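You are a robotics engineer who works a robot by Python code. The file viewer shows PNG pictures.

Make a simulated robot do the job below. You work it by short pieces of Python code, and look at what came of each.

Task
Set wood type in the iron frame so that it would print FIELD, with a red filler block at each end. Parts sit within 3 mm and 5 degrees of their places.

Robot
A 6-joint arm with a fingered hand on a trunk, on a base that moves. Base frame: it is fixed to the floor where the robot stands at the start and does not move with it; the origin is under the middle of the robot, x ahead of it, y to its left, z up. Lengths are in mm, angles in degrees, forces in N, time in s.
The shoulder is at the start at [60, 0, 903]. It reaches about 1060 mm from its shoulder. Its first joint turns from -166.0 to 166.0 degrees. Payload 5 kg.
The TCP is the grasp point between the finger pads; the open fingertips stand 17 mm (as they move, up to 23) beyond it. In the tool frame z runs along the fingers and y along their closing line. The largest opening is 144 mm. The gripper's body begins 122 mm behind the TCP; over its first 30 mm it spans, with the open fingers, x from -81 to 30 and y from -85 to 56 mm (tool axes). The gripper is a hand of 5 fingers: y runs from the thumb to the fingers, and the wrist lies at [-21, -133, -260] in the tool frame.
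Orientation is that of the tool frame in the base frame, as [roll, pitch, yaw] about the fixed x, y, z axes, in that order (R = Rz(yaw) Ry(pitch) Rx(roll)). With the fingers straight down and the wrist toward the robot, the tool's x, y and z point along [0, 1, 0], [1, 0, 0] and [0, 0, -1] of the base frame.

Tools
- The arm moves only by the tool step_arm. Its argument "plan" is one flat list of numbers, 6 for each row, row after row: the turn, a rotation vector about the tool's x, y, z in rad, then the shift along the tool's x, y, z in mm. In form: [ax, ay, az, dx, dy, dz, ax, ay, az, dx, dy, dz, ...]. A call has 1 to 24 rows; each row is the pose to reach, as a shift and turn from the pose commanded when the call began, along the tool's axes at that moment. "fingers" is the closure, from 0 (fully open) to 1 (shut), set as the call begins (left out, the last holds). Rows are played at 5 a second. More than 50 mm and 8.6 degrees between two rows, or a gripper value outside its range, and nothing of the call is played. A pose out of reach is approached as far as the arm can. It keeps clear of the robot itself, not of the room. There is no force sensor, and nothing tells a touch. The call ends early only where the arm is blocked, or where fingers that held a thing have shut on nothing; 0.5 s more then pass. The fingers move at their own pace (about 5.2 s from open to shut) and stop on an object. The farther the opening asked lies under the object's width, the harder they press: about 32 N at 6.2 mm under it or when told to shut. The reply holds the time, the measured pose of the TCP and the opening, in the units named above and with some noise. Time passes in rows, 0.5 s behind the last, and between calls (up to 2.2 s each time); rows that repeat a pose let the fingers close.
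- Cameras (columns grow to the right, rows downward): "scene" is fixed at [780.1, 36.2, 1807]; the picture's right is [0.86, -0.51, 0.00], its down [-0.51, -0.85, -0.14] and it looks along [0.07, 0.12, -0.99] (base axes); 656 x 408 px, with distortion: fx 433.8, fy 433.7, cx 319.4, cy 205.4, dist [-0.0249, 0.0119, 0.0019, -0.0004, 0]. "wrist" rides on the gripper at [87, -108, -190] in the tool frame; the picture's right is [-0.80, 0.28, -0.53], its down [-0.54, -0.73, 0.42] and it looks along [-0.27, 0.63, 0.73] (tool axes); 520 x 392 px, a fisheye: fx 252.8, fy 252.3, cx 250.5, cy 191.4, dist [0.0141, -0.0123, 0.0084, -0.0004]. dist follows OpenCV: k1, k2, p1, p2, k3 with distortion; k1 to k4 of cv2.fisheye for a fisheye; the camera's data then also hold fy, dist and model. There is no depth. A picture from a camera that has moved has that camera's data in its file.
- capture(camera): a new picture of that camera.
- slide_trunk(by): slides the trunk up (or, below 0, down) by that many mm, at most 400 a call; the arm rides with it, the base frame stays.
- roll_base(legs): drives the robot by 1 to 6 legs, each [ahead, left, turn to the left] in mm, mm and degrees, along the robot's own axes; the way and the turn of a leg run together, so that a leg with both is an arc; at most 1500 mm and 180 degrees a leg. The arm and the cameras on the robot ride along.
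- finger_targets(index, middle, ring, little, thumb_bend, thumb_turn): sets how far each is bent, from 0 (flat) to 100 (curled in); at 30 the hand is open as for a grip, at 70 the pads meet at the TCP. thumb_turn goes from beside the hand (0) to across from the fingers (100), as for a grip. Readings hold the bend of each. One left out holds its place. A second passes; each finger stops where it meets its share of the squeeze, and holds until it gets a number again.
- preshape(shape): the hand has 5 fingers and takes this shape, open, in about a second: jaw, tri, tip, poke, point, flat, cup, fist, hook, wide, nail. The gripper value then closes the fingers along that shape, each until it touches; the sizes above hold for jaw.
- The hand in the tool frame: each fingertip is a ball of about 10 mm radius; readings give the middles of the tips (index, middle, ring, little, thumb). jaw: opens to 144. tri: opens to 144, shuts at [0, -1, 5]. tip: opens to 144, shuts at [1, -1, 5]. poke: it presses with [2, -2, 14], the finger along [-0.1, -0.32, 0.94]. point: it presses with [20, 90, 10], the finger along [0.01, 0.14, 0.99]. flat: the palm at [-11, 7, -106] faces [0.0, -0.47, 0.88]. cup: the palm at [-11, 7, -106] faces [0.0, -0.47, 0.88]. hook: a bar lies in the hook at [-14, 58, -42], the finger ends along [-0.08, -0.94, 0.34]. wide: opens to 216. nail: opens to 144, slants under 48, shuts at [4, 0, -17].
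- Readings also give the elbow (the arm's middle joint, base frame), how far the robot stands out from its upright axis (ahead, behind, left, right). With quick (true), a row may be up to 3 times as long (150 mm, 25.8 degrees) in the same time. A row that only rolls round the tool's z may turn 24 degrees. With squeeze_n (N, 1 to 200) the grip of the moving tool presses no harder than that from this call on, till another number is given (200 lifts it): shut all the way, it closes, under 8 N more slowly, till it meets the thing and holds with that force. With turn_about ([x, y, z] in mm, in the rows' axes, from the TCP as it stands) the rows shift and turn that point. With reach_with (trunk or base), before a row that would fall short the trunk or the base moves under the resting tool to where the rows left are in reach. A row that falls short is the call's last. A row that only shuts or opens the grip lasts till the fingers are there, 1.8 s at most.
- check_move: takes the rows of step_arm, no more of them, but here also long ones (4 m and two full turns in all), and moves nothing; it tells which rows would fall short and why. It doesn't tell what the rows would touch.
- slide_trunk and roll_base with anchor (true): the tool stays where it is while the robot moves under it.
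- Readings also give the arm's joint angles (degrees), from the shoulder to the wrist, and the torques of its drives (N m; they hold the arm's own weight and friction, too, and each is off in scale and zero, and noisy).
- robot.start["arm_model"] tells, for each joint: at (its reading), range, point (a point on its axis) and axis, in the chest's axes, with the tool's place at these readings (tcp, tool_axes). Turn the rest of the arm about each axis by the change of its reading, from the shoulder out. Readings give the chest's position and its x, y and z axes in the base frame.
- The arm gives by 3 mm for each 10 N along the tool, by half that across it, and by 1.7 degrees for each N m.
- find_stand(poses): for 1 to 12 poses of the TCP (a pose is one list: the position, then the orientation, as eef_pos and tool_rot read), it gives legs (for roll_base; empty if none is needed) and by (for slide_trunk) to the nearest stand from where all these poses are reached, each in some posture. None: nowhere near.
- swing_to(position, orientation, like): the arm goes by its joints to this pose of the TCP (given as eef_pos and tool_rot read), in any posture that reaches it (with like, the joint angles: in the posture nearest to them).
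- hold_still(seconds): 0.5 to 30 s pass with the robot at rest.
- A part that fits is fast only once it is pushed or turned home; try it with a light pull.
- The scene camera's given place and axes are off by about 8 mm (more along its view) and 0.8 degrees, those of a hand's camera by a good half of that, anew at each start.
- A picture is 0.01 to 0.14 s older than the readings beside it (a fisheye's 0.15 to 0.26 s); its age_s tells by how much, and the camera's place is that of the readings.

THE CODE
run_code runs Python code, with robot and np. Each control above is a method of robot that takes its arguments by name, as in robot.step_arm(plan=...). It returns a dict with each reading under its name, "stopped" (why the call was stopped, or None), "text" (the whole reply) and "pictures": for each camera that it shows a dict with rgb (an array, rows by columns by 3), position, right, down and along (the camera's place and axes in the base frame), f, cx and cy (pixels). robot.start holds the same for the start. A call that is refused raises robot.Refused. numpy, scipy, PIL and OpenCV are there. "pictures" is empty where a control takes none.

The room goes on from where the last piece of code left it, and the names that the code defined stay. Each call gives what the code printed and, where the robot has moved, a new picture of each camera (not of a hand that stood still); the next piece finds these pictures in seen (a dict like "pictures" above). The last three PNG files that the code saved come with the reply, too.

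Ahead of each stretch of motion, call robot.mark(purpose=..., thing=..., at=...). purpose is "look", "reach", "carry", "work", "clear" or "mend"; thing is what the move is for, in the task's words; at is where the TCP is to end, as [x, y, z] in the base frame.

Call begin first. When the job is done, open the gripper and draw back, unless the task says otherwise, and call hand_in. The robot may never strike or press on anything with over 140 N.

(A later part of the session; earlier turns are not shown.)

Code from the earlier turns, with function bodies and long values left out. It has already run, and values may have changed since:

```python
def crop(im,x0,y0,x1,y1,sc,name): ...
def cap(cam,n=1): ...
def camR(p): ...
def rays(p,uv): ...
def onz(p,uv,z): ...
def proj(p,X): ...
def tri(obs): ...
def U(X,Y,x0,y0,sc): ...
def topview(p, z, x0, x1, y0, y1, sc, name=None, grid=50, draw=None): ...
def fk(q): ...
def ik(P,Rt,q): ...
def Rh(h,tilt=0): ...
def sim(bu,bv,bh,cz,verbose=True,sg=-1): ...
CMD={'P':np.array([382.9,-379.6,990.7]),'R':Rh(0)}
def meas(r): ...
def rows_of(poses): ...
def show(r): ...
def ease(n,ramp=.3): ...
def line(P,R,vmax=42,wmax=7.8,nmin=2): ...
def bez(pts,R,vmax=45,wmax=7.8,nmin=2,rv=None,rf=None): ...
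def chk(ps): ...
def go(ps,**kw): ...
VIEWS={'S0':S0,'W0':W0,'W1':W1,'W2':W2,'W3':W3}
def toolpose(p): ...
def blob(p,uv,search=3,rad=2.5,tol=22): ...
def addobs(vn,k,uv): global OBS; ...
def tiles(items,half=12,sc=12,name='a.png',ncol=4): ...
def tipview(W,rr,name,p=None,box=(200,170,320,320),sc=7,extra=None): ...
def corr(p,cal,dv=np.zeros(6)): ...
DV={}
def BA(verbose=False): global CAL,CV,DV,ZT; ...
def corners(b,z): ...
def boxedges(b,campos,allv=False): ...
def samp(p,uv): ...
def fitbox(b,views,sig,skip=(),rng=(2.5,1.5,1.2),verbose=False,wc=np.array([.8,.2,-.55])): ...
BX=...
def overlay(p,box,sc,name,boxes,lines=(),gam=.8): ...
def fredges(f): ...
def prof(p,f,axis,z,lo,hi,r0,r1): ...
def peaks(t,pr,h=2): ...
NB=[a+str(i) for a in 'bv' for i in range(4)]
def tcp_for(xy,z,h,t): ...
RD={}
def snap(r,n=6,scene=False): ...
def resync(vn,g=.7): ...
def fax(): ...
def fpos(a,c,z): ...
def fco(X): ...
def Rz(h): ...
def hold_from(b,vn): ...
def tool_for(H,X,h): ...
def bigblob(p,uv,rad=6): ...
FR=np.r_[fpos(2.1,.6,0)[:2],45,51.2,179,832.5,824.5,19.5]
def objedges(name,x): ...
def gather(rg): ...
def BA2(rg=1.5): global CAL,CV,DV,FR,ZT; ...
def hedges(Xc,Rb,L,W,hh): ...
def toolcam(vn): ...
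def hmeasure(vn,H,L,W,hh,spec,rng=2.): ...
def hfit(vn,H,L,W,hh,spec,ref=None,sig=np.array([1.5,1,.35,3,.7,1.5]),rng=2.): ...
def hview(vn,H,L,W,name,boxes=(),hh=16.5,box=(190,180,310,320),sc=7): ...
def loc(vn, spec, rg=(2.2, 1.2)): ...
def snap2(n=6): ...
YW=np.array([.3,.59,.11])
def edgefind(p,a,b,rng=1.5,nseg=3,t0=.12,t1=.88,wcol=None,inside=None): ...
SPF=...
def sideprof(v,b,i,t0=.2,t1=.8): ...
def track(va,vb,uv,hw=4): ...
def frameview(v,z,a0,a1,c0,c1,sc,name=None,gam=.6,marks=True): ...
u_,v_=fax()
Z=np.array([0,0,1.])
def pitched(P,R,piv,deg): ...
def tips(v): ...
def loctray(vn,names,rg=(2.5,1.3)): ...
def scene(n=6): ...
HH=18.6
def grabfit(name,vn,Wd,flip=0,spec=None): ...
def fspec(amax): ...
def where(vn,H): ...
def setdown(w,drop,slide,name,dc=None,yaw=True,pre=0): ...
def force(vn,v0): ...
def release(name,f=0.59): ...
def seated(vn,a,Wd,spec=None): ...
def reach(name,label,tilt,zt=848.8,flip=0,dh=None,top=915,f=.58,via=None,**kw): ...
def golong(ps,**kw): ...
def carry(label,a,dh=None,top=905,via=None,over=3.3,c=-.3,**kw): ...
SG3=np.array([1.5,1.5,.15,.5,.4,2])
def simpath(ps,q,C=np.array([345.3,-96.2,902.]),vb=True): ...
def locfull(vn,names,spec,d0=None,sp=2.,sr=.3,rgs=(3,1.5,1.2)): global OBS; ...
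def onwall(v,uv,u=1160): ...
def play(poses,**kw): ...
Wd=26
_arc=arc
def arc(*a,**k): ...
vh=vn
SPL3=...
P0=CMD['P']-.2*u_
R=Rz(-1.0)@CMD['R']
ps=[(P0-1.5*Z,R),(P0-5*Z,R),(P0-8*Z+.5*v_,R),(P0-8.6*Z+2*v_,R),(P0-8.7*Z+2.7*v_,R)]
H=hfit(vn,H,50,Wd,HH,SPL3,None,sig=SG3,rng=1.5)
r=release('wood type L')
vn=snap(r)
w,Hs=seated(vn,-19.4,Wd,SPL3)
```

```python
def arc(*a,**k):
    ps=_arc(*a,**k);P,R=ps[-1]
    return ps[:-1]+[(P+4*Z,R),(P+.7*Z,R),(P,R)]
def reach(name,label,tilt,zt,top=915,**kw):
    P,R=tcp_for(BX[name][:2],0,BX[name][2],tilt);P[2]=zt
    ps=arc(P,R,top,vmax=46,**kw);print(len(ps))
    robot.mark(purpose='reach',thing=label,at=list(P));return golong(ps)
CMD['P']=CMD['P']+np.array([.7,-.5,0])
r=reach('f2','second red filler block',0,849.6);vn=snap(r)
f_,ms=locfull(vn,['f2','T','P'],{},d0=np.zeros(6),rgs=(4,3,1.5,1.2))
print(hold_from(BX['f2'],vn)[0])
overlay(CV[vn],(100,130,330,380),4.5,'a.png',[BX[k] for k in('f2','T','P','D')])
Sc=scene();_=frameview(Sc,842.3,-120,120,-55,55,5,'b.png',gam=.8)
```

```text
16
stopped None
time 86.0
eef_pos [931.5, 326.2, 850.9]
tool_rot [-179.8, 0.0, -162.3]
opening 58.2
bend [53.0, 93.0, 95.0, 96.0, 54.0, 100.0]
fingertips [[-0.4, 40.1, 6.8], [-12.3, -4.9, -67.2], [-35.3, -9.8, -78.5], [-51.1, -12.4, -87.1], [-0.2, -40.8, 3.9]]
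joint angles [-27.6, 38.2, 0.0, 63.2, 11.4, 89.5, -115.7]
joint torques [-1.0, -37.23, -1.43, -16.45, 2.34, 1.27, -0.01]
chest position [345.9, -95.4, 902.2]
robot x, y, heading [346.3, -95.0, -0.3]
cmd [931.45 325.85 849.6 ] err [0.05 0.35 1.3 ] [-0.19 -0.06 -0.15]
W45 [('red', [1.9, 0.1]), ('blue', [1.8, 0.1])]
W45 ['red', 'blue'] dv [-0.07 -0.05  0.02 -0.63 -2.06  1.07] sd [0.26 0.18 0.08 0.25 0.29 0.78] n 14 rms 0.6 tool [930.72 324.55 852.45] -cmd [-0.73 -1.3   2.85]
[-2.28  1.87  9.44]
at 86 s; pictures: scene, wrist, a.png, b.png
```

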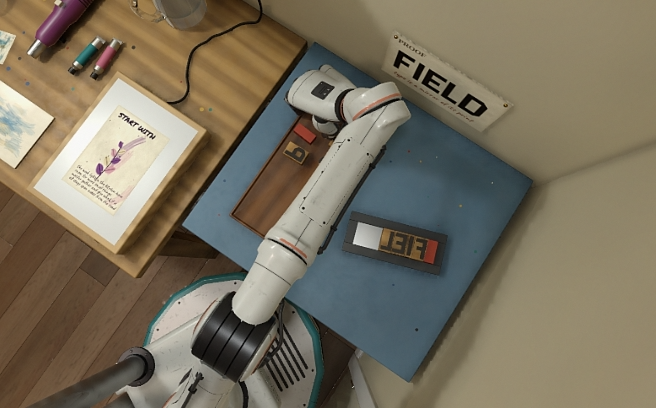

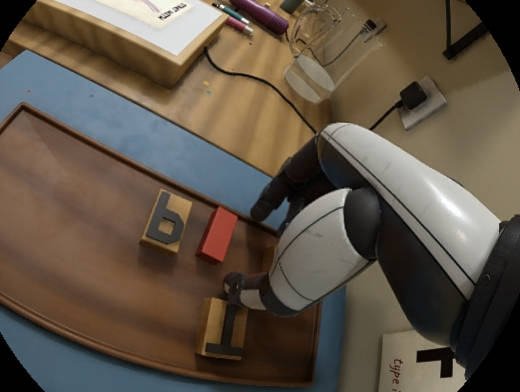

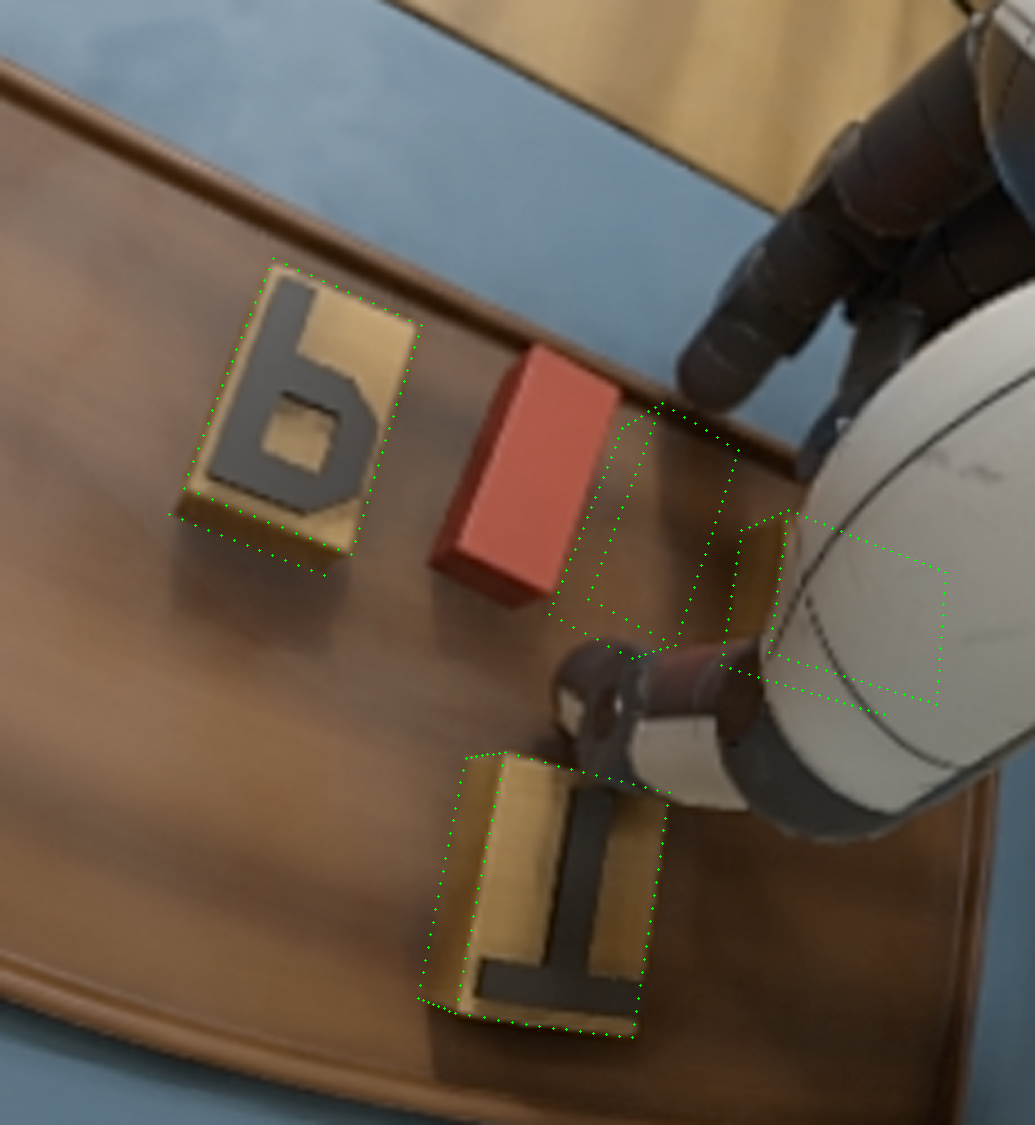

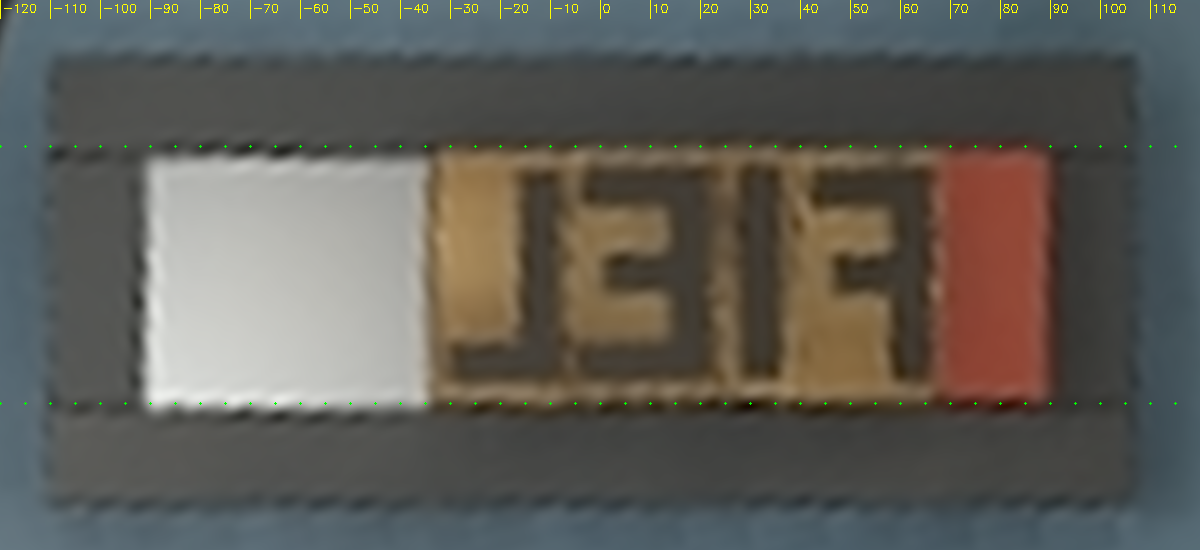

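```python
crop(Sc['rgb'],265,105,345,185,12,'b.png')
c=CV[vn]
for z in(843.2,846.6):
    X=onz(c,[U(*p,100,130,4.5) for p in((535,344),(622,385),(550,594),(456,546))],z);print(z,X[:,:2].mean(0),[np.linalg.norm(X[i]-X[i-1]).round(1) for i in range(4)],np.degrees(np.arctan2(*(X[0]+X[1]-X[2]-X[3])[1::-1])))
b=np.r_[X[:,:2].mean(0),110,49.8,20,846,824.8]
b,e=fitbox(b,[c,Sc],np.array([9,9,9,.4,9,5,5.]),skip=NB+[(1,'t2'),(1,'t1')],rng=(2.5,1.5,1.2));print(b,e)
sideprof(vn,b,0);sideprof(vn,b,1)
overlay(c,(180,190,260,280),11,'a.png',[b])
Pp,Rp=CMD['P'].copy(),CMD['R'].copy();CMD.update(RD['W44']['cmd']);simpath(arc(Pp,Rp,915,vmax=46),RD['W44']['joint angles']);CMD['P'],CMD['R']=Pp,Rp
```

```text
843.2 [904.26 314.36] [np.float64(48.9), np.float64(21.8), np.float64(51.1), np.float64(21.3)] 110.71735145663253
846.6 [903.86 312.36] [np.float64(48.1), np.float64(21.4), np.float64(50.3), np.float64(20.9)] 110.71735145663256
[904.71 315.89 110.86  50.2   21.77 840.33 824.8 ] 0.6860401451545899
W45 slope 0.24 Y [(0.0, -11), (17.75, 4)] RG [(-4.25, -1), (5.5, -1), (17.5, -2)]
W45 slope 0.35 Y [(0.0, -15), (5.5, 0), (19.0, 3), (27.75, 1)] RG [(-3.0, -1), (3.25, -2), (19.0, -1)]
[[   4    9  105   25   65  -85    0  750 -498  733 -376 1066  864]
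 [   4    8  103   24   67  -83    0  753 -493  735 -371 1086  884]
 [   1    8  101   22   68  -81    0  767 -473  745 -351 1101  900]
 [  -3   10   97   20   71  -84    0  793 -448  757 -332 1107  906]
 [  -7   12   94   19   74  -87    0  818 -424  769 -314 1109  909]
 [ -10   15   90   17   76  -91    0  844 -399  782 -297 1109  911]
 [ -13   18   86   16   79  -95    0  870 -372  797 -280 1108  911]
 [ -17   22   81   14   82  -99    0  896 -345  812 -263 1106  910]
 [ -20   25   75   13   86 -104    0  921 -316  829 -246 1102  909]
 [ -23   30   70   11   89 -109    0  946 -287  847 -230 1097  905]
 [ -25   34   63   10   93 -113    0  970 -258  867 -213 1087  897]
 [ -27   38   61   10   93 -115    0  984 -237  879 -198 1068  879]
 [ -27   38   62   11   91 -116    0  986 -233  881 -195 1049  860]
 [ -27   38   63   11   90 -116    0  986 -233  881 -195 1043  854]
 [ -27   38   63   12   90 -116    0  986 -233  881 -195 1039  850]
 [ -27   38   63   12   89 -116    0  986 -233  881 -195 1039  850]]
at 86 s; pictures: b.png, a.png
```

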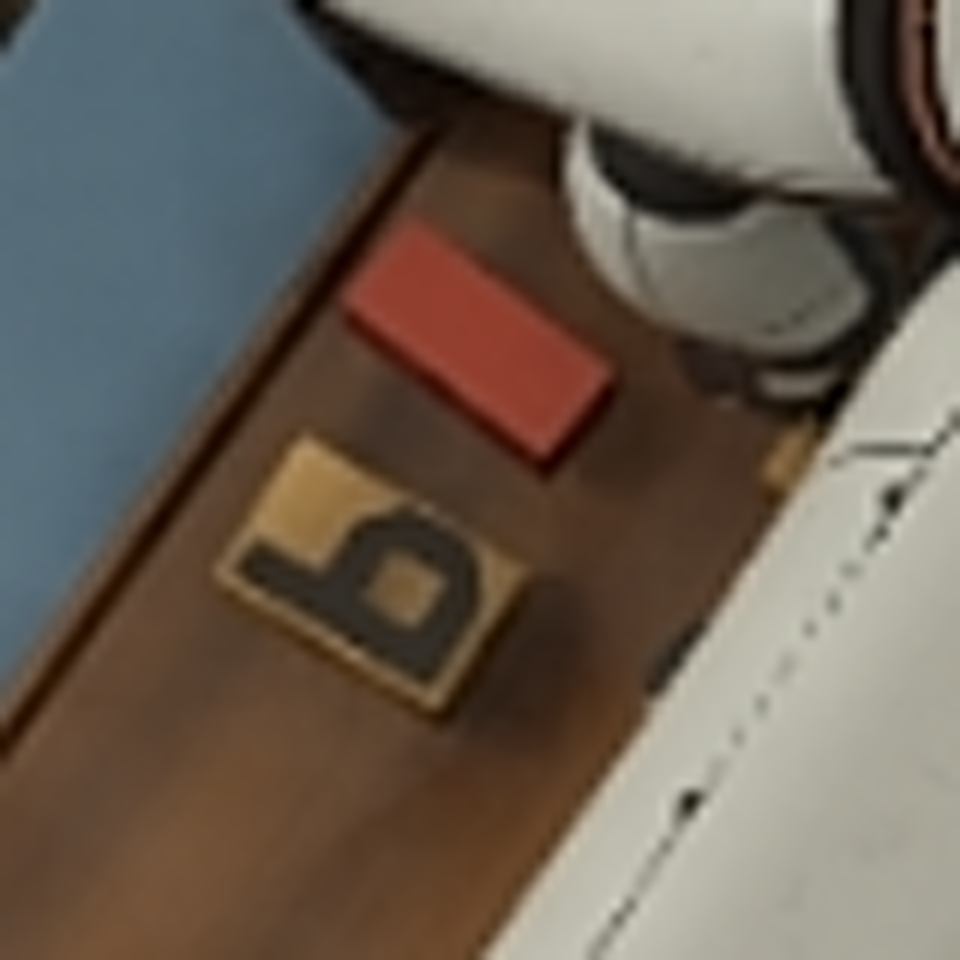

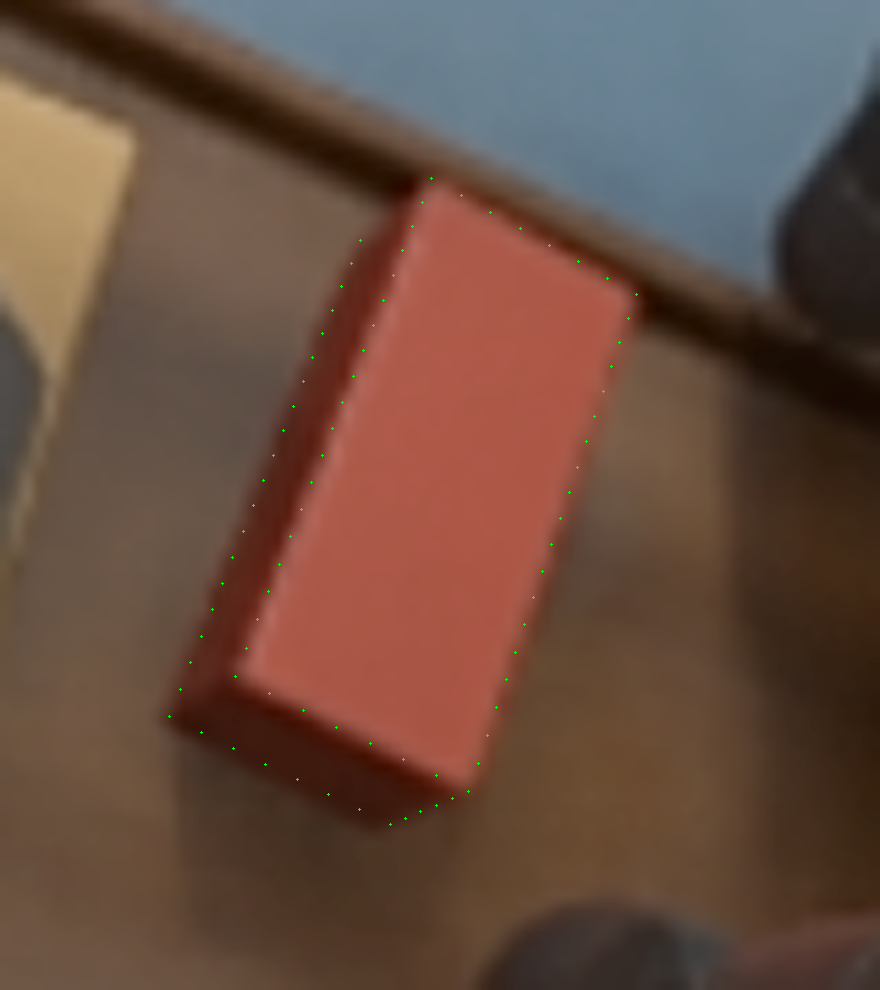

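```python
b[5]=843.1;b,e=fitbox(b,[Sc],np.array([9,9,9,.4,9,.01,5.]),skip=NB,rng=(2.5,1.5,1.2));print(b,e)
b0,e=fitbox(BX['f2'],[CV['S0']],np.array([9,9,9,.4,9,.01,5.]),skip=NB,rng=(1.5,1.2));print(b0-BX['f2'])
print(fitbox(BX['P'],[Sc],np.array([9,9,9,.4,9,.01,5.]),skip=NB,rng=(1.5,1.2))[0]-fitbox(BX['P'],[CV['S0']],np.array([9,9,9,.4,9,.01,5.]),skip=NB,rng=(1.5,1.2))[0])
BX['f2']=np.r_[b[:3]-(b0-BX['f2'])[:3],49.7,21.8,843.1,824.7]
for k,vs in(('P',('S0','W3','W5','W39','W40')),('T',('S0','W3','W5','W7','W24','W32'))):
    bb=BX[k].copy();bb[5]=843.6;BX[k],e=fitbox(bb,[CV[v] for v in vs],np.array([9,9,9,.4,9,.3,5.]),skip=NB,rng=(1.5,1.2));print(k,BX[k],e)
f_,ms=locfull(vn,['f2','T','P'],{},d0=np.zeros(6),rgs=(4,3,1.5,1.2));print(hold_from(BX['f2'],vn))
overlay(CV[vn],(100,130,330,380),4.5,'a.png',[BX[k] for k in('f2','T','P','D')])
```

```text
[904.35 314.94 110.91  50.5   21.51 843.1  824.8 ] 0.6224307228644317
[ 0.13 -0.34  0.08  0.12  0.2   0.    0.  ]
[ 0.04  0.06  0.86 -0.05  0.34 -0.    0.  ]
P [863.74 284.84 -61.77  50.33  32.13 844.42 824.93] 0.8163565905865126
T [963.68 250.75 -61.24  49.85  35.95 843.82 823.74] 0.8330444201134316
W45 ['red', 'blue'] dv [ 0.05 -0.17  0.09 -0.9  -1.75  1.6 ] sd [0.26 0.16 0.08 0.2  0.29 0.68] n 24 rms 0.47 tool [930.45 324.86 852.98] -cmd [-0.99 -0.99  3.38]
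(array([27.93, -1.07,  9.8 ]), array([[ 0.05,  1.  , -0.  ],
       [ 1.  , -0.05, -0.  ],
       [-0.  , -0.  , -1.  ]]))
at 86 s; pictures: a.png
```

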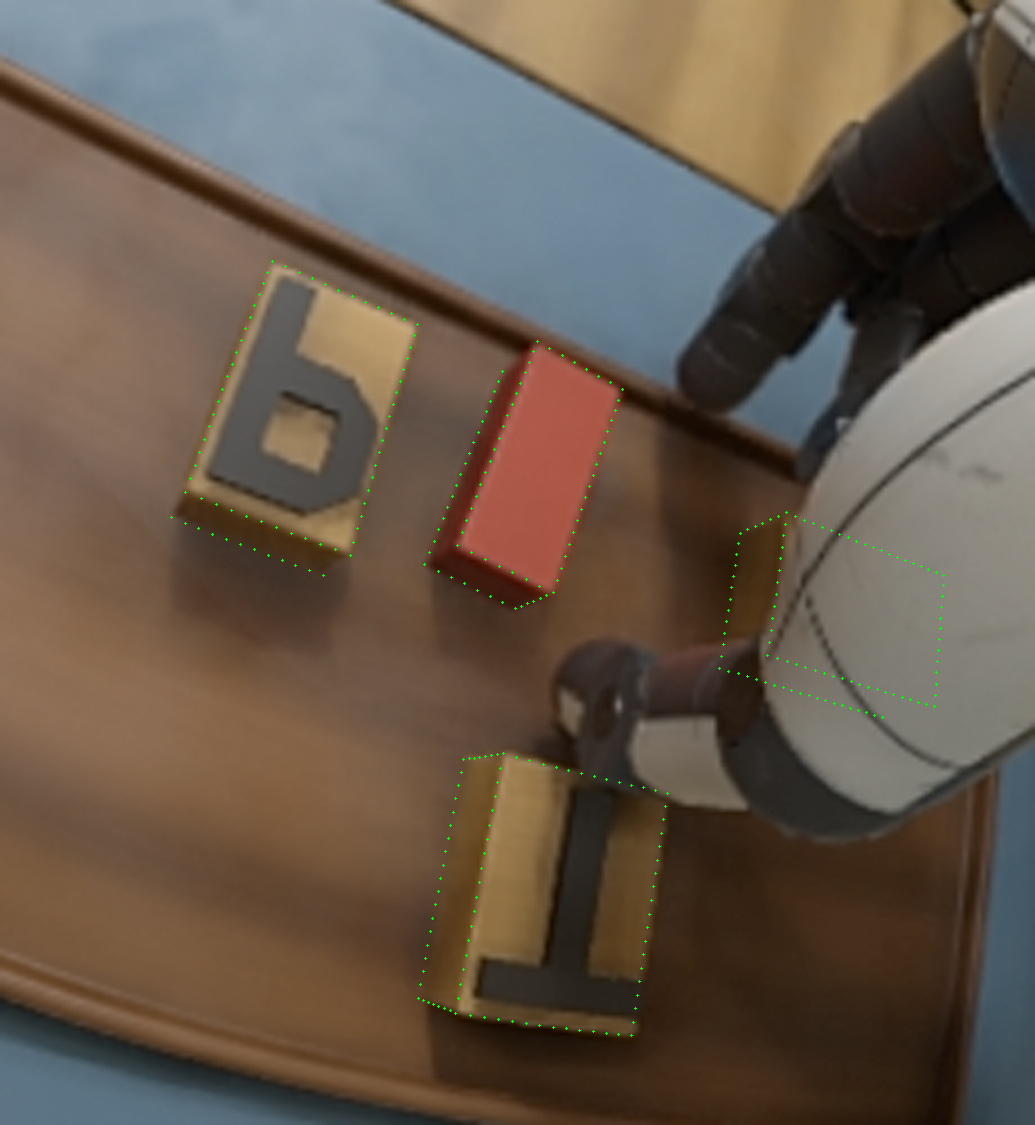

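```python
P0=CMD['P'].copy();R0=CMD['R'];ex,ey=R0[:,0],R0[:,1]
ps=[(P0+x*ex+y*ey+z*Z,Rz(a)@R0) for x,y,z,a in((4,-.6,.5,1),(13,-1.2,.5,2.2),(23,-1.6,0,3),(28,-1.8,-1.6,3),(29.1,-1.9,-2,3))]
robot.mark(purpose='reach',thing='second red filler block',at=list(ps[-1][0]))
r=go(ps);vn=snap(r);f_,ms=locfull(vn,['f2','T','P'],{},d0=DV['W45']*[1,1,1,1,1,0],rgs=(3,1.5,1.2));print(hold_from(BX['f2'],vn)[0])
overlay(CV[vn],(150,160,330,380),5,'a.png',[BX[k] for k in('f2','T','P')])
```

```text
stopped None
time 87.2
eef_pos [903.8, 315.2, 848.7]
tool_rot [-179.9, 0.0, -159.1]
opening 58.2
bend [53.0, 93.0, 95.0, 96.0, 54.0, 100.0]
fingertips [[-0.4, 40.1, 6.8], [-12.3, -4.9, -67.2], [-35.3, -9.8, -78.5], [-51.1, -12.4, -87.1], [-0.2, -40.8, 3.9]]
joint angles [-27.8, 34.0, 0.0, 70.3, 12.1, 88.7, -119.6]
joint torques [-1.27, -35.35, -1.4, -16.45, 2.26, 1.43, -0.01]
chest position [345.8, -95.5, 902.2]
robot x, y, heading [346.3, -95.0, -0.3]
cmd [904.33 315.12 847.6 ] err [-0.53  0.08  1.1 ] [-0.09 -0.04  0.05]
W46 [('red', [0.3, -1.0]), ('blue', [-0.2, -1.3])]
W46 ['red', 'blue'] dv [-0.02 -0.14  0.1   1.65 -0.51  0.85] sd [0.25 0.18 0.09 0.25 0.31 0.62] n 19 rms 0.43 tool [905.99 314.85 849.56] -cmd [ 1.67 -0.27  1.96]
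[1.52 1.07 6.45]
at 87 s; pictures: scene, wrist, a.png
```

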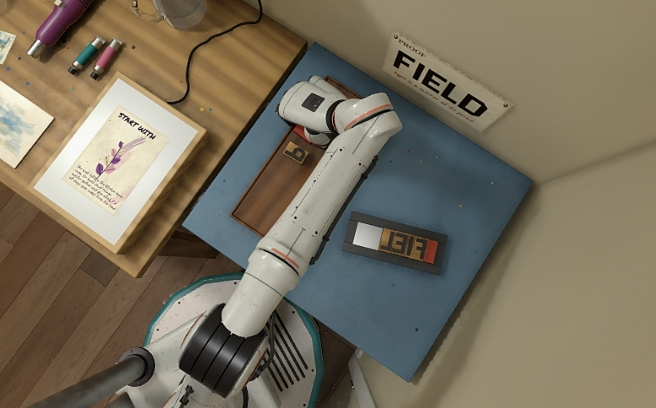

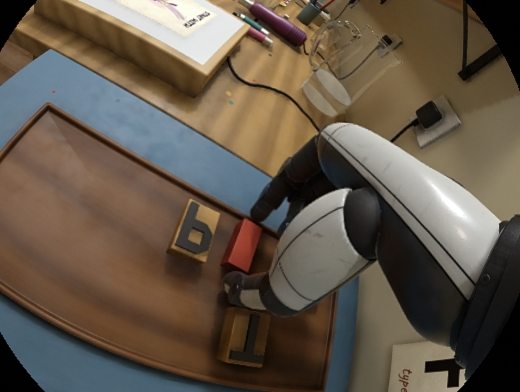

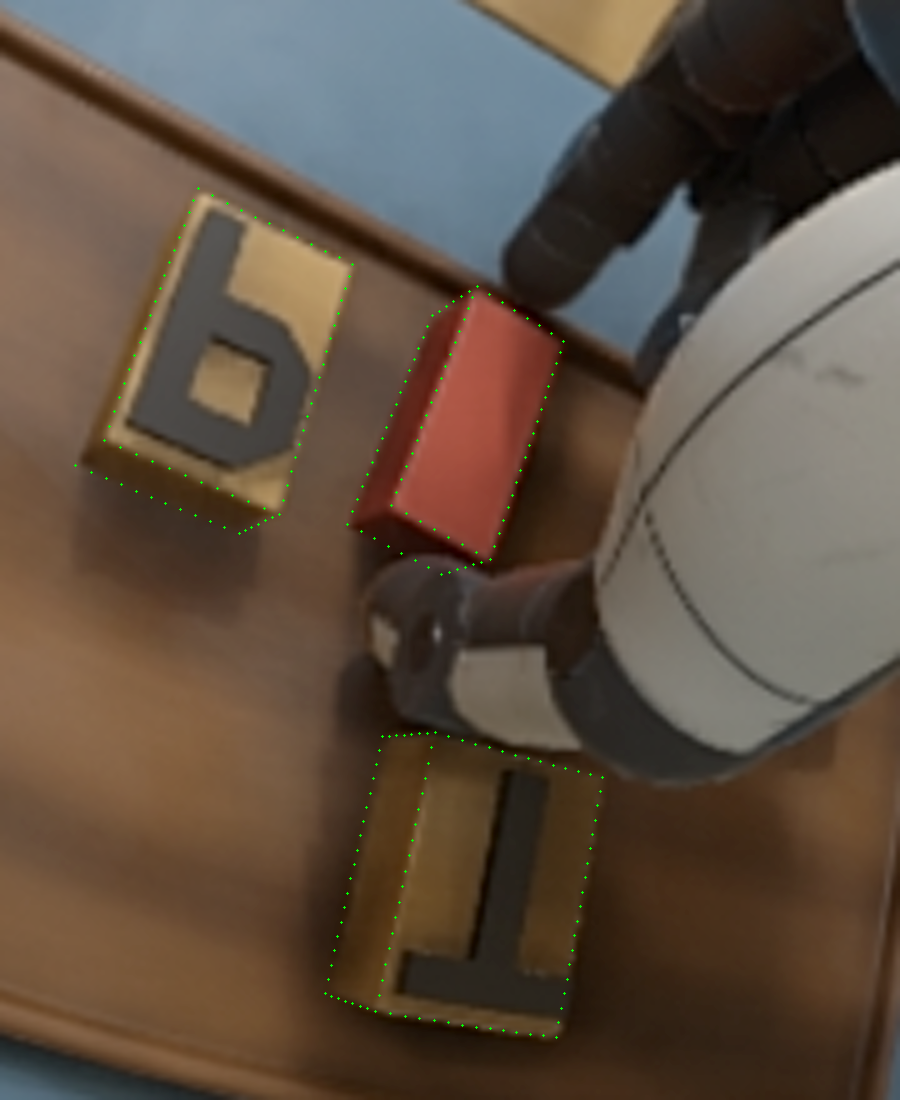

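```python
P=CMD['P']+.7*CMD['R'][:,0]+.3*Z;R=CMD['R']
r=play([(P,R)]*4,fingers=1.0,squeeze_n=10);vn=snap(r);f_,ms=locfull(vn,['T','P','f2'],{},d0=DV['W46']*[1,1,1,0,1,1],rgs=(3,1.5,1.2))
Wd=22.1;Hp=hold_from(BX['f2'],vn);print(Hp[0])
H=hfit(vn,Hp,49.9,Wd,18,SPF,None,sig=np.array([1.5,1.5,.1,.2,.2,2]),rng=2.);print(H[0]);hview(vn,H,49.9,Wd,'b.png',hh=18)
if 40<r['opening']<51:
    r=carry('second red filler block',-76,over=3.0);vn=snap(r);vh=vn
    SPR={'ot0':(.1,.9,4),'it0':(.1,.9,3),'ot3':(.82,.98,2),'ot1':(.02,.09,1)}
    f_,ms=locfull(vn,['P','T'],SPR,d0=np.zeros(6),rgs=(3,2,1.2))
    H=hfit(vn,H,49.9,Wd,18,SPF,None,sig=SG3,rng=2.);w=where(vn,H);hview(vn,H,49.9,Wd,'a.png',hh=18,box=(170,170,310,320),sc=6)
```

```text
stopped None
time 89.2
eef_pos [903.1, 313.9, 848.8]
tool_rot [-179.7, -0.1, -159.2]
opening 45.1
bend [56.0, 100.0, 100.0, 100.0, 58.0, 100.0]
fingertips [[0.4, 33.2, 5.6], [-12.5, -4.8, -81.9], [-34.9, -7.8, -92.1], [-51.7, -8.2, -100.5], [-0.2, -33.2, 4.0]]
joint angles [-27.8, 33.8, 0.0, 70.6, 12.0, 88.8, -119.6]
joint torques [-1.57, -35.42, -1.39, -16.03, 2.31, 1.36, -0.02]
chest position [345.8, -95.5, 902.3]
robot x, y, heading [346.3, -95.0, -0.3]
cmd [903.68 314.87 847.9 ] err [-0.58 -0.97  0.9 ] [-0.32 -0.01 -0.05]
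W47 [('red', [1.9, -0.4]), ('blue', [1.6, -0.4])]
W47 ['red', 'blue'] dv [-0.04 -0.12  0.13 -0.32 -1.68  0.73] sd [0.25 0.18 0.1  0.26 0.32 0.64] n 18 rms 0.45 tool [902.92 312.6  849.88] -cmd [-0.76 -2.27  1.98]
[-2.17  2.08  6.77]
W47 shift(len,left,up)/rot [-0.54 -0.01 -0.02 -0.06  0.03 -0.41] res [-1.   0.1  0.5  0.1  1.3  4.1 -0.8  0.4  4.8  0.5  1.   1.1  1.  -1.7  0.   1.5]
[-2.17  1.54  6.79]
15
stopped None
time 92.5
eef_pos [894.0, 52.3, 862.3]
tool_rot [-179.6, 0.1, 135.4]
opening 45.1
bend [56.0, 100.0, 100.0, 100.0, 58.0, 100.0]
fingertips [[0.2, 34.2, 5.9], [-12.3, -2.8, -82.3], [-35.3, -7.2, -92.8], [-53.7, -8.7, -100.0], [0.0, -31.6, 4.6]]
joint angles [-6.1, -2.5, 0.0, 116.9, 22.6, 48.1, -74.0]
joint torques [-1.26, -21.05, -1.41, -17.26, 1.4, -0.67, -0.03]
chest position [344.2, -96.5, 901.0]
robot x, y, heading [346.3, -95.0, -0.3]
cmd [894.63  53.98 861.  ] err [-0.63 -1.68  1.3 ] [-0.18  0.02  0.01]
W48 [('dk1', [2.1, 1.3]), ('bl', [0.8, 0.3]), ('blue', [1.0, 1.4]), ('grn', [0.2, 0.2]), ('grn3', [1.7, 1.0])]
W48 ['dk1', 'bl', 'blue', 'grn', 'grn3'] dv [ 0.13  0.03 -0.02 -1.19  0.95  1.14] sd [0.11 0.13 0.05 0.19 0.15 0.3 ] n 19 rms 0.54 tool [893.11  53.61 863.54] -cmd [-1.53 -0.37  2.54]
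W48 shift(len,left,up)/rot [-0.25  0.28 -0.   -0.43  0.    0.27] res [-0.5  0.1  0.1 -0.6 -0.1 -0.3 -0.9  2.5  0.   0.1  0.4  0.2 -0.2  0.   0.2]
top along/across [-77.13  -1.9 ] foot [-77.02  -1.91] foot over rail 5.53 roll,pitch,yaw [-0.36  0.03  0.25] tool-cmd (far,left,up) [-1.35  0.81  2.54]
W48 index20/thumb20 over rail [10.78, 11.11]
at 93 s; pictures: scene, wrist, b.png, a.png
```

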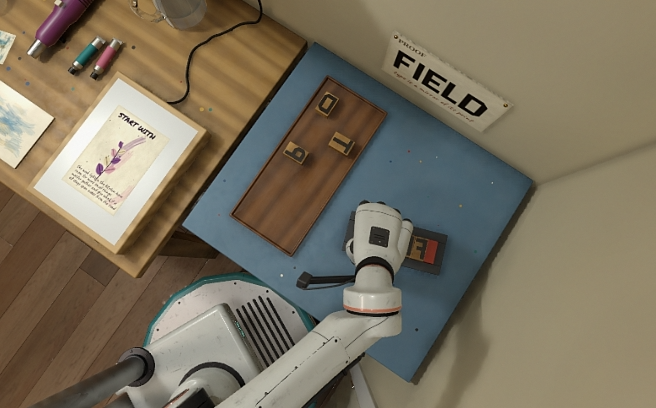

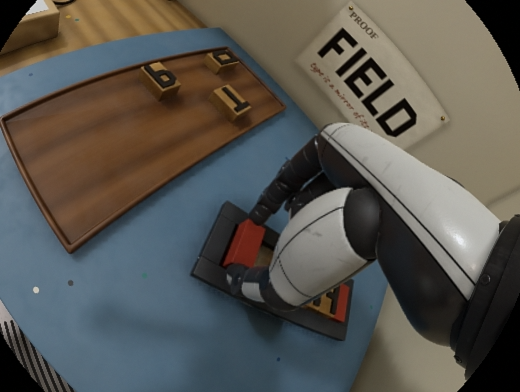

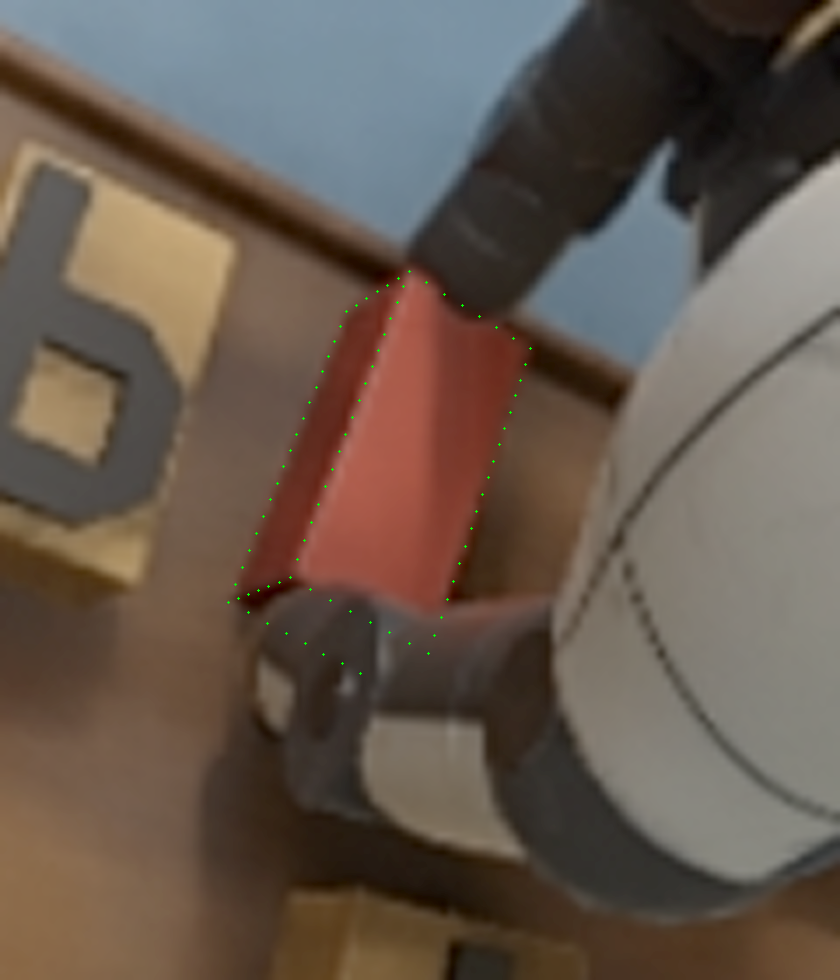

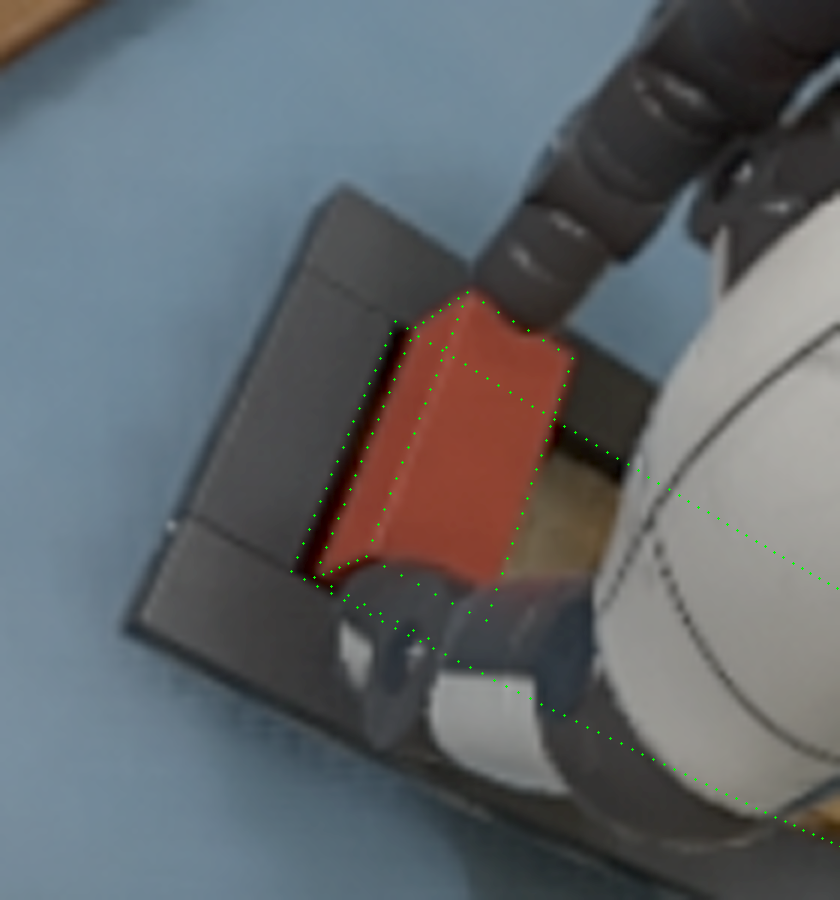

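```python
SPR={'ot0':(.1,.9,4),'it0':(.1,.9,4),'ot3':(.87,.98,2),'ot1':(.02,.98,12)}
P0=CMD['P'].copy();R=Rz(-.25)@CMD['R']
ps=[(P0+1.5*u_-2*Z+.3*v_,R),(P0+1.8*u_-3.7*Z+.4*v_,R),(P0+1.8*u_-4*Z+.4*v_,R)]
robot.mark(purpose='carry',thing='second red filler block',at=list(ps[-1][0]-5*Z-2*v_))
r=go(ps);vn=snap(r);f_,ms=locfull(vn,['P','T'],SPR,d0=np.zeros(6),rgs=(2.5,1.5,1.2));vh=vn
H=hfit(vn,H,49.9,Wd,18,SPF,None,sig=SG3,rng=1.5);w=where(vn,H)
_=frameview(vn,FR[5],-120,-30,-50,50,10,'a.png',gam=.6)
```

```text
stopped None
time 93.2
eef_pos [894.2, 53.7, 858.3]
tool_rot [-179.6, 0.1, 135.4]
opening 44.1
bend [56.0, 100.0, 100.0, 100.0, 58.0, 100.0]
fingertips [[-0.4, 34.0, 6.2], [-12.0, -3.8, -83.9], [-35.3, -7.2, -92.8], [-53.7, -8.7, -100.0], [-1.1, -33.0, 3.9]]
joint angles [-6.2, -2.0, 0.0, 116.9, 22.9, 47.6, -74.1]
joint torques [-1.7, -21.59, -1.46, -16.71, 1.52, -0.92, -0.06]
chest position [344.2, -96.5, 901.1]
robot x, y, heading [346.3, -95.0, -0.3]
cmd [896.19  54.97 857.  ] err [-1.99 -1.27  1.3 ] [-0.18  0.02  0.26]
W49 [('dk1', [0.4, -0.5]), ('bl', [-0.6, -0.4]), ('blue', [0.4, 0.6]), ('grn', [-0.4, -0.2]), ('grn3', [-0.1, -0.5])]
W49 ['dk1', 'bl', 'blue', 'grn', 'grn3'] dv [-0.05  0.26  0.28  1.12  0.16  1.14] sd [0.15 0.16 0.09 0.35 0.28 0.39] n 25 rms 2.31 tool [895.9   54.49 860.2 ] -cmd [-0.29 -0.48  3.2 ]
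W49 shift(len,left,up)/rot [-0.05  0.05 -0.01 -0.19  0.03  1.06] res [-0.   0.1  0.2 -0.3  0.4 -0.2 -0.7  3.4 -0.1  0.3  0.4  0.2 -0.3  0.1  0.1]
top along/across [-75.85   0.63] foot [-75.68   0.51] foot over rail 2.18 roll,pitch,yaw [-0.53  0.38  1.58] tool-cmd (far,left,up) [-0.55 -0.13  3.2 ]
W49 index20/thumb20 over rail [7.27, 7.95]
at 93 s; pictures: scene, wrist, a.png
```

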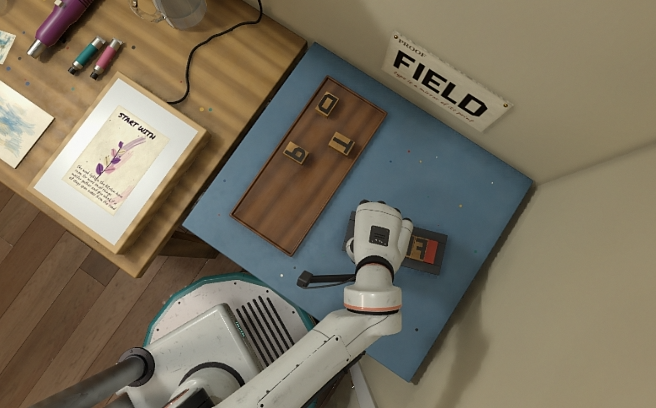

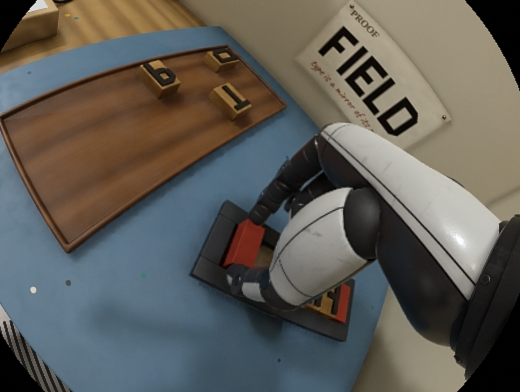

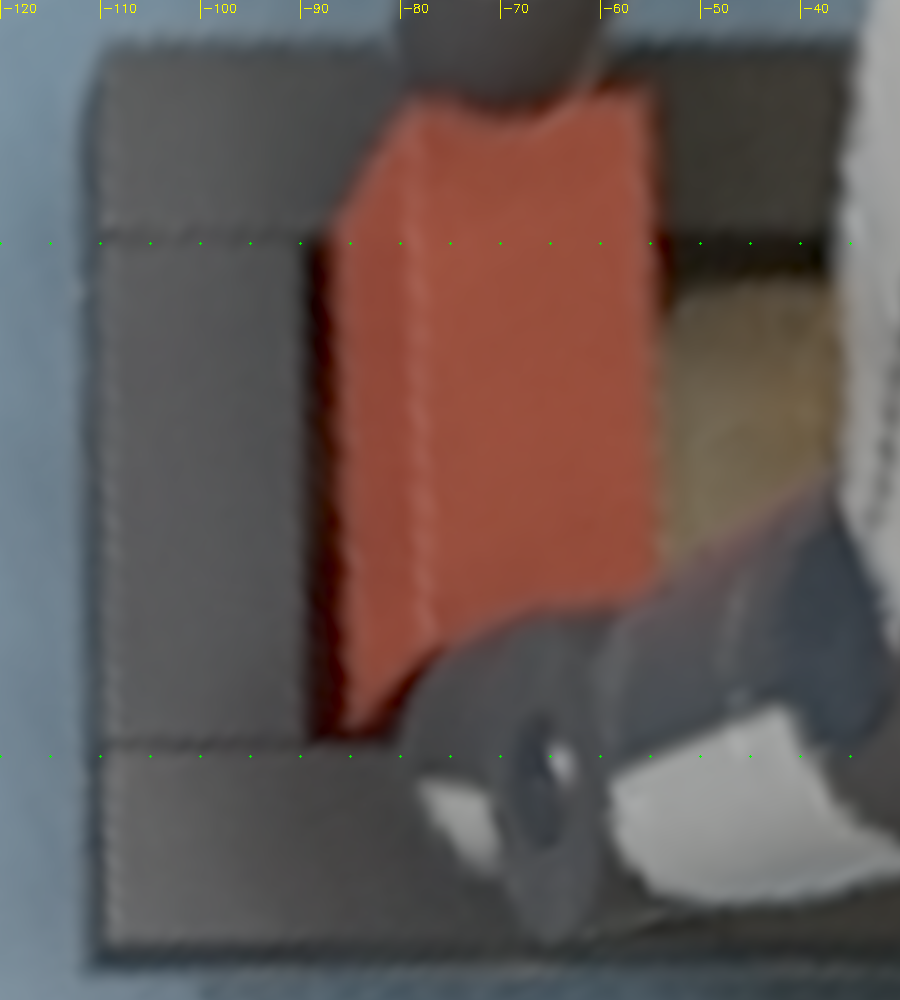

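```python
_ef=edgefind
def edgefind(p,a,b,rng=1.5,nseg=3,t0=.12,t1=.88,wcol=None,inside=None):
    if wcol is None and inside is None and p['model']=='fisheye':
        E=fredges(FR);C=fpos(0,0,FR[5])
        for k in('ot0','ot1'):
            if np.allclose(a,E[k][0]) and np.allclose(b,E[k][1]):
                m=(a+b)/2;n=(m-C)/np.linalg.norm(m-C)
                if n@(p['position']-m)>25: wcol,inside=YW*1.7,C
    return _ef(p,a,b,rng,nseg,t0,t1,wcol,inside)
SPR={'it0':(.1,.9,4),'ot3':(.87,.98,2),'ot1':(.02,.98,12),'it1':(.01,.04,1),'it3':(.72,.78,1)}
f_,ms=locfull(vn,['P','T'],SPR,d0=np.zeros(6),rgs=(2.5,1.5,1.2));print(np.round(f_,1),[m[4] for m in ms])
w=where(vn,H)
_=frameview(vn,FR[5],-120,-30,-50,50,10,'a.png',gam=.6)
```

```text
W49 ['dk1', 'bl', 'blue', 'grn', 'grn3'] dv [ 0.1   0.08  0.01  0.03 -0.61  1.27] sd [0.1  0.13 0.04 0.17 0.12 0.27] n 24 rms 0.43 tool [894.81  53.71 860.34] -cmd [-1.38 -1.25  3.33]
[ 0.3  0.3  0.   0.  -0.3  0.6 -1.3 -0.3 -0.5 -0.5 -0.6  1.1 -0.2  0.  -0.4  0.1 -0.2 -0.4 -0.6 -0.2  0.   0.   0.2  0.2  0.   0.2  0.2 -0.4 -0.4 -0.6  0.3
  0.5  0.3  0.1  0.2  0.1  0.   0.2 -0.3 -0.4] ['it0', 'it0', 'it0', 'it0', 'ot3', 'ot3', 'ot1', 'ot1', 'ot1', 'ot1', 'ot1', 'ot1', 'it1', 'it3', 'P2', 'P2', 'P2', 'P3', 'P3', 'T2', 'T2', 'T2', 'T3', 'T3']
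top along/across [-76.07  -0.67] foot [-75.88  -0.71] foot over rail 2.32 roll,pitch,yaw [-0.56  0.14  1.32] tool-cmd (far,left,up) [-1.86  0.09  3.33]
W49 index20/thumb20 over rail [7.54, 7.94]
at 93 s; pictures: a.png
```

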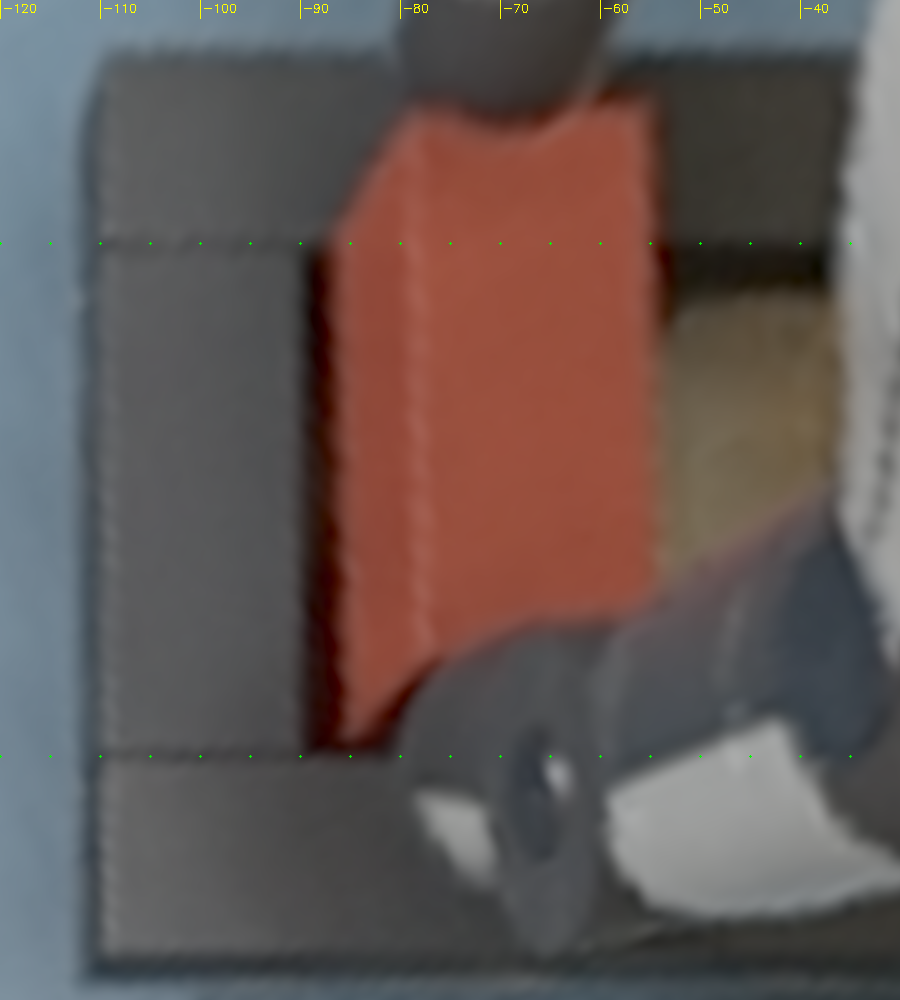

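```python
P0=CMD['P']+.45*u_;R=Rz(-1.2)@CMD['R']
ps=[(P0-.5*Z,R),(P0-3*Z,R),(P0-5.7*Z-.3*v_,R),(P0-6.1*Z-2*v_,R),(P0-6.1*Z-3.2*v_,R),(P0-6.1*Z-3.4*v_,R)]
robot.mark(purpose='carry',thing='second red filler block',at=list(ps[-1][0]))
r=go(ps);vn=snap(r);f_,ms=locfull(vn,['P','T'],{k:v for k,v in SPR.items() if k not in('it0','it1')},d0=np.zeros(6),rgs=(2.5,1.5,1.2));force(vn,vh)
SPF2={k:v for k,v in SPF.items() if k!='b0'}
H=hfit(vn,H,49.9,Wd,18,SPF2,None,sig=SG3,rng=1.5);w=where(vn,H)
_=frameview(vn,FR[5],-120,-30,-50,50,10,'a.png',gam=.6)
```

```text
stopped None
time 95.1
eef_pos [893.4, 56.0, 853.2]
tool_rot [-179.5, -0.1, 134.1]
opening 44.5
bend [57.0, 100.0, 100.0, 100.0, 58.0, 100.0]
fingertips [[1.3, 32.4, 5.5], [-12.0, -3.8, -83.9], [-35.3, -7.2, -92.8], [-53.7, -8.7, -100.0], [0.4, -33.6, 3.9]]
joint angles [-6.9, -2.1, 0.0, 117.9, 23.2, 45.6, -72.0]
joint torques [-2.3, -20.4, -1.4, -17.13, 1.64, -0.93, -0.03]
chest position [344.0, -96.6, 901.1]
robot x, y, heading [346.3, -95.0, -0.3]
cmd [894.11  57.69 850.9 ] err [-0.71 -1.69  2.3 ] [-0.1   0.24  0.16]
W50 [('dk1', [0.8, 0.6]), ('bl', [0.8, 0.5]), ('blue', [0.4, -0.1]), ('grn', [0.4, 0.2]), ('grn3', [1.0, 0.5])]
W50 ['dk1', 'bl', 'blue', 'grn', 'grn3'] dv [ 0.05 -0.09  0.04 -0.52  0.75 -0.33] sd [0.09 0.12 0.04 0.17 0.15 0.23] n 17 rms 0.38 tool [893.19  56.67 853.1 ] -cmd [-0.92 -1.02  2.19]
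F far,left,up [-3.76  0.51  2.36]
W50 shift(len,left,up)/rot [-0.45 -0.02  0.01 -0.17 -0.03 -0.2 ] res [-0.2 -0.1  0.1 -0.5 -1.8 -0.1 -0.8  2.7 -0.3 -0.2  0.3]
top along/across [-79.27  -0.23] foot [-79.03  -0.29] foot over rail -4.92 roll,pitch,yaw [-0.74  0.17 -0.11] tool-cmd (far,left,up) [-1.37 -0.08  2.19]
W50 index20/thumb20 over rail [0.26, 0.74]
at 95 s; pictures: scene, wrist, a.png
```

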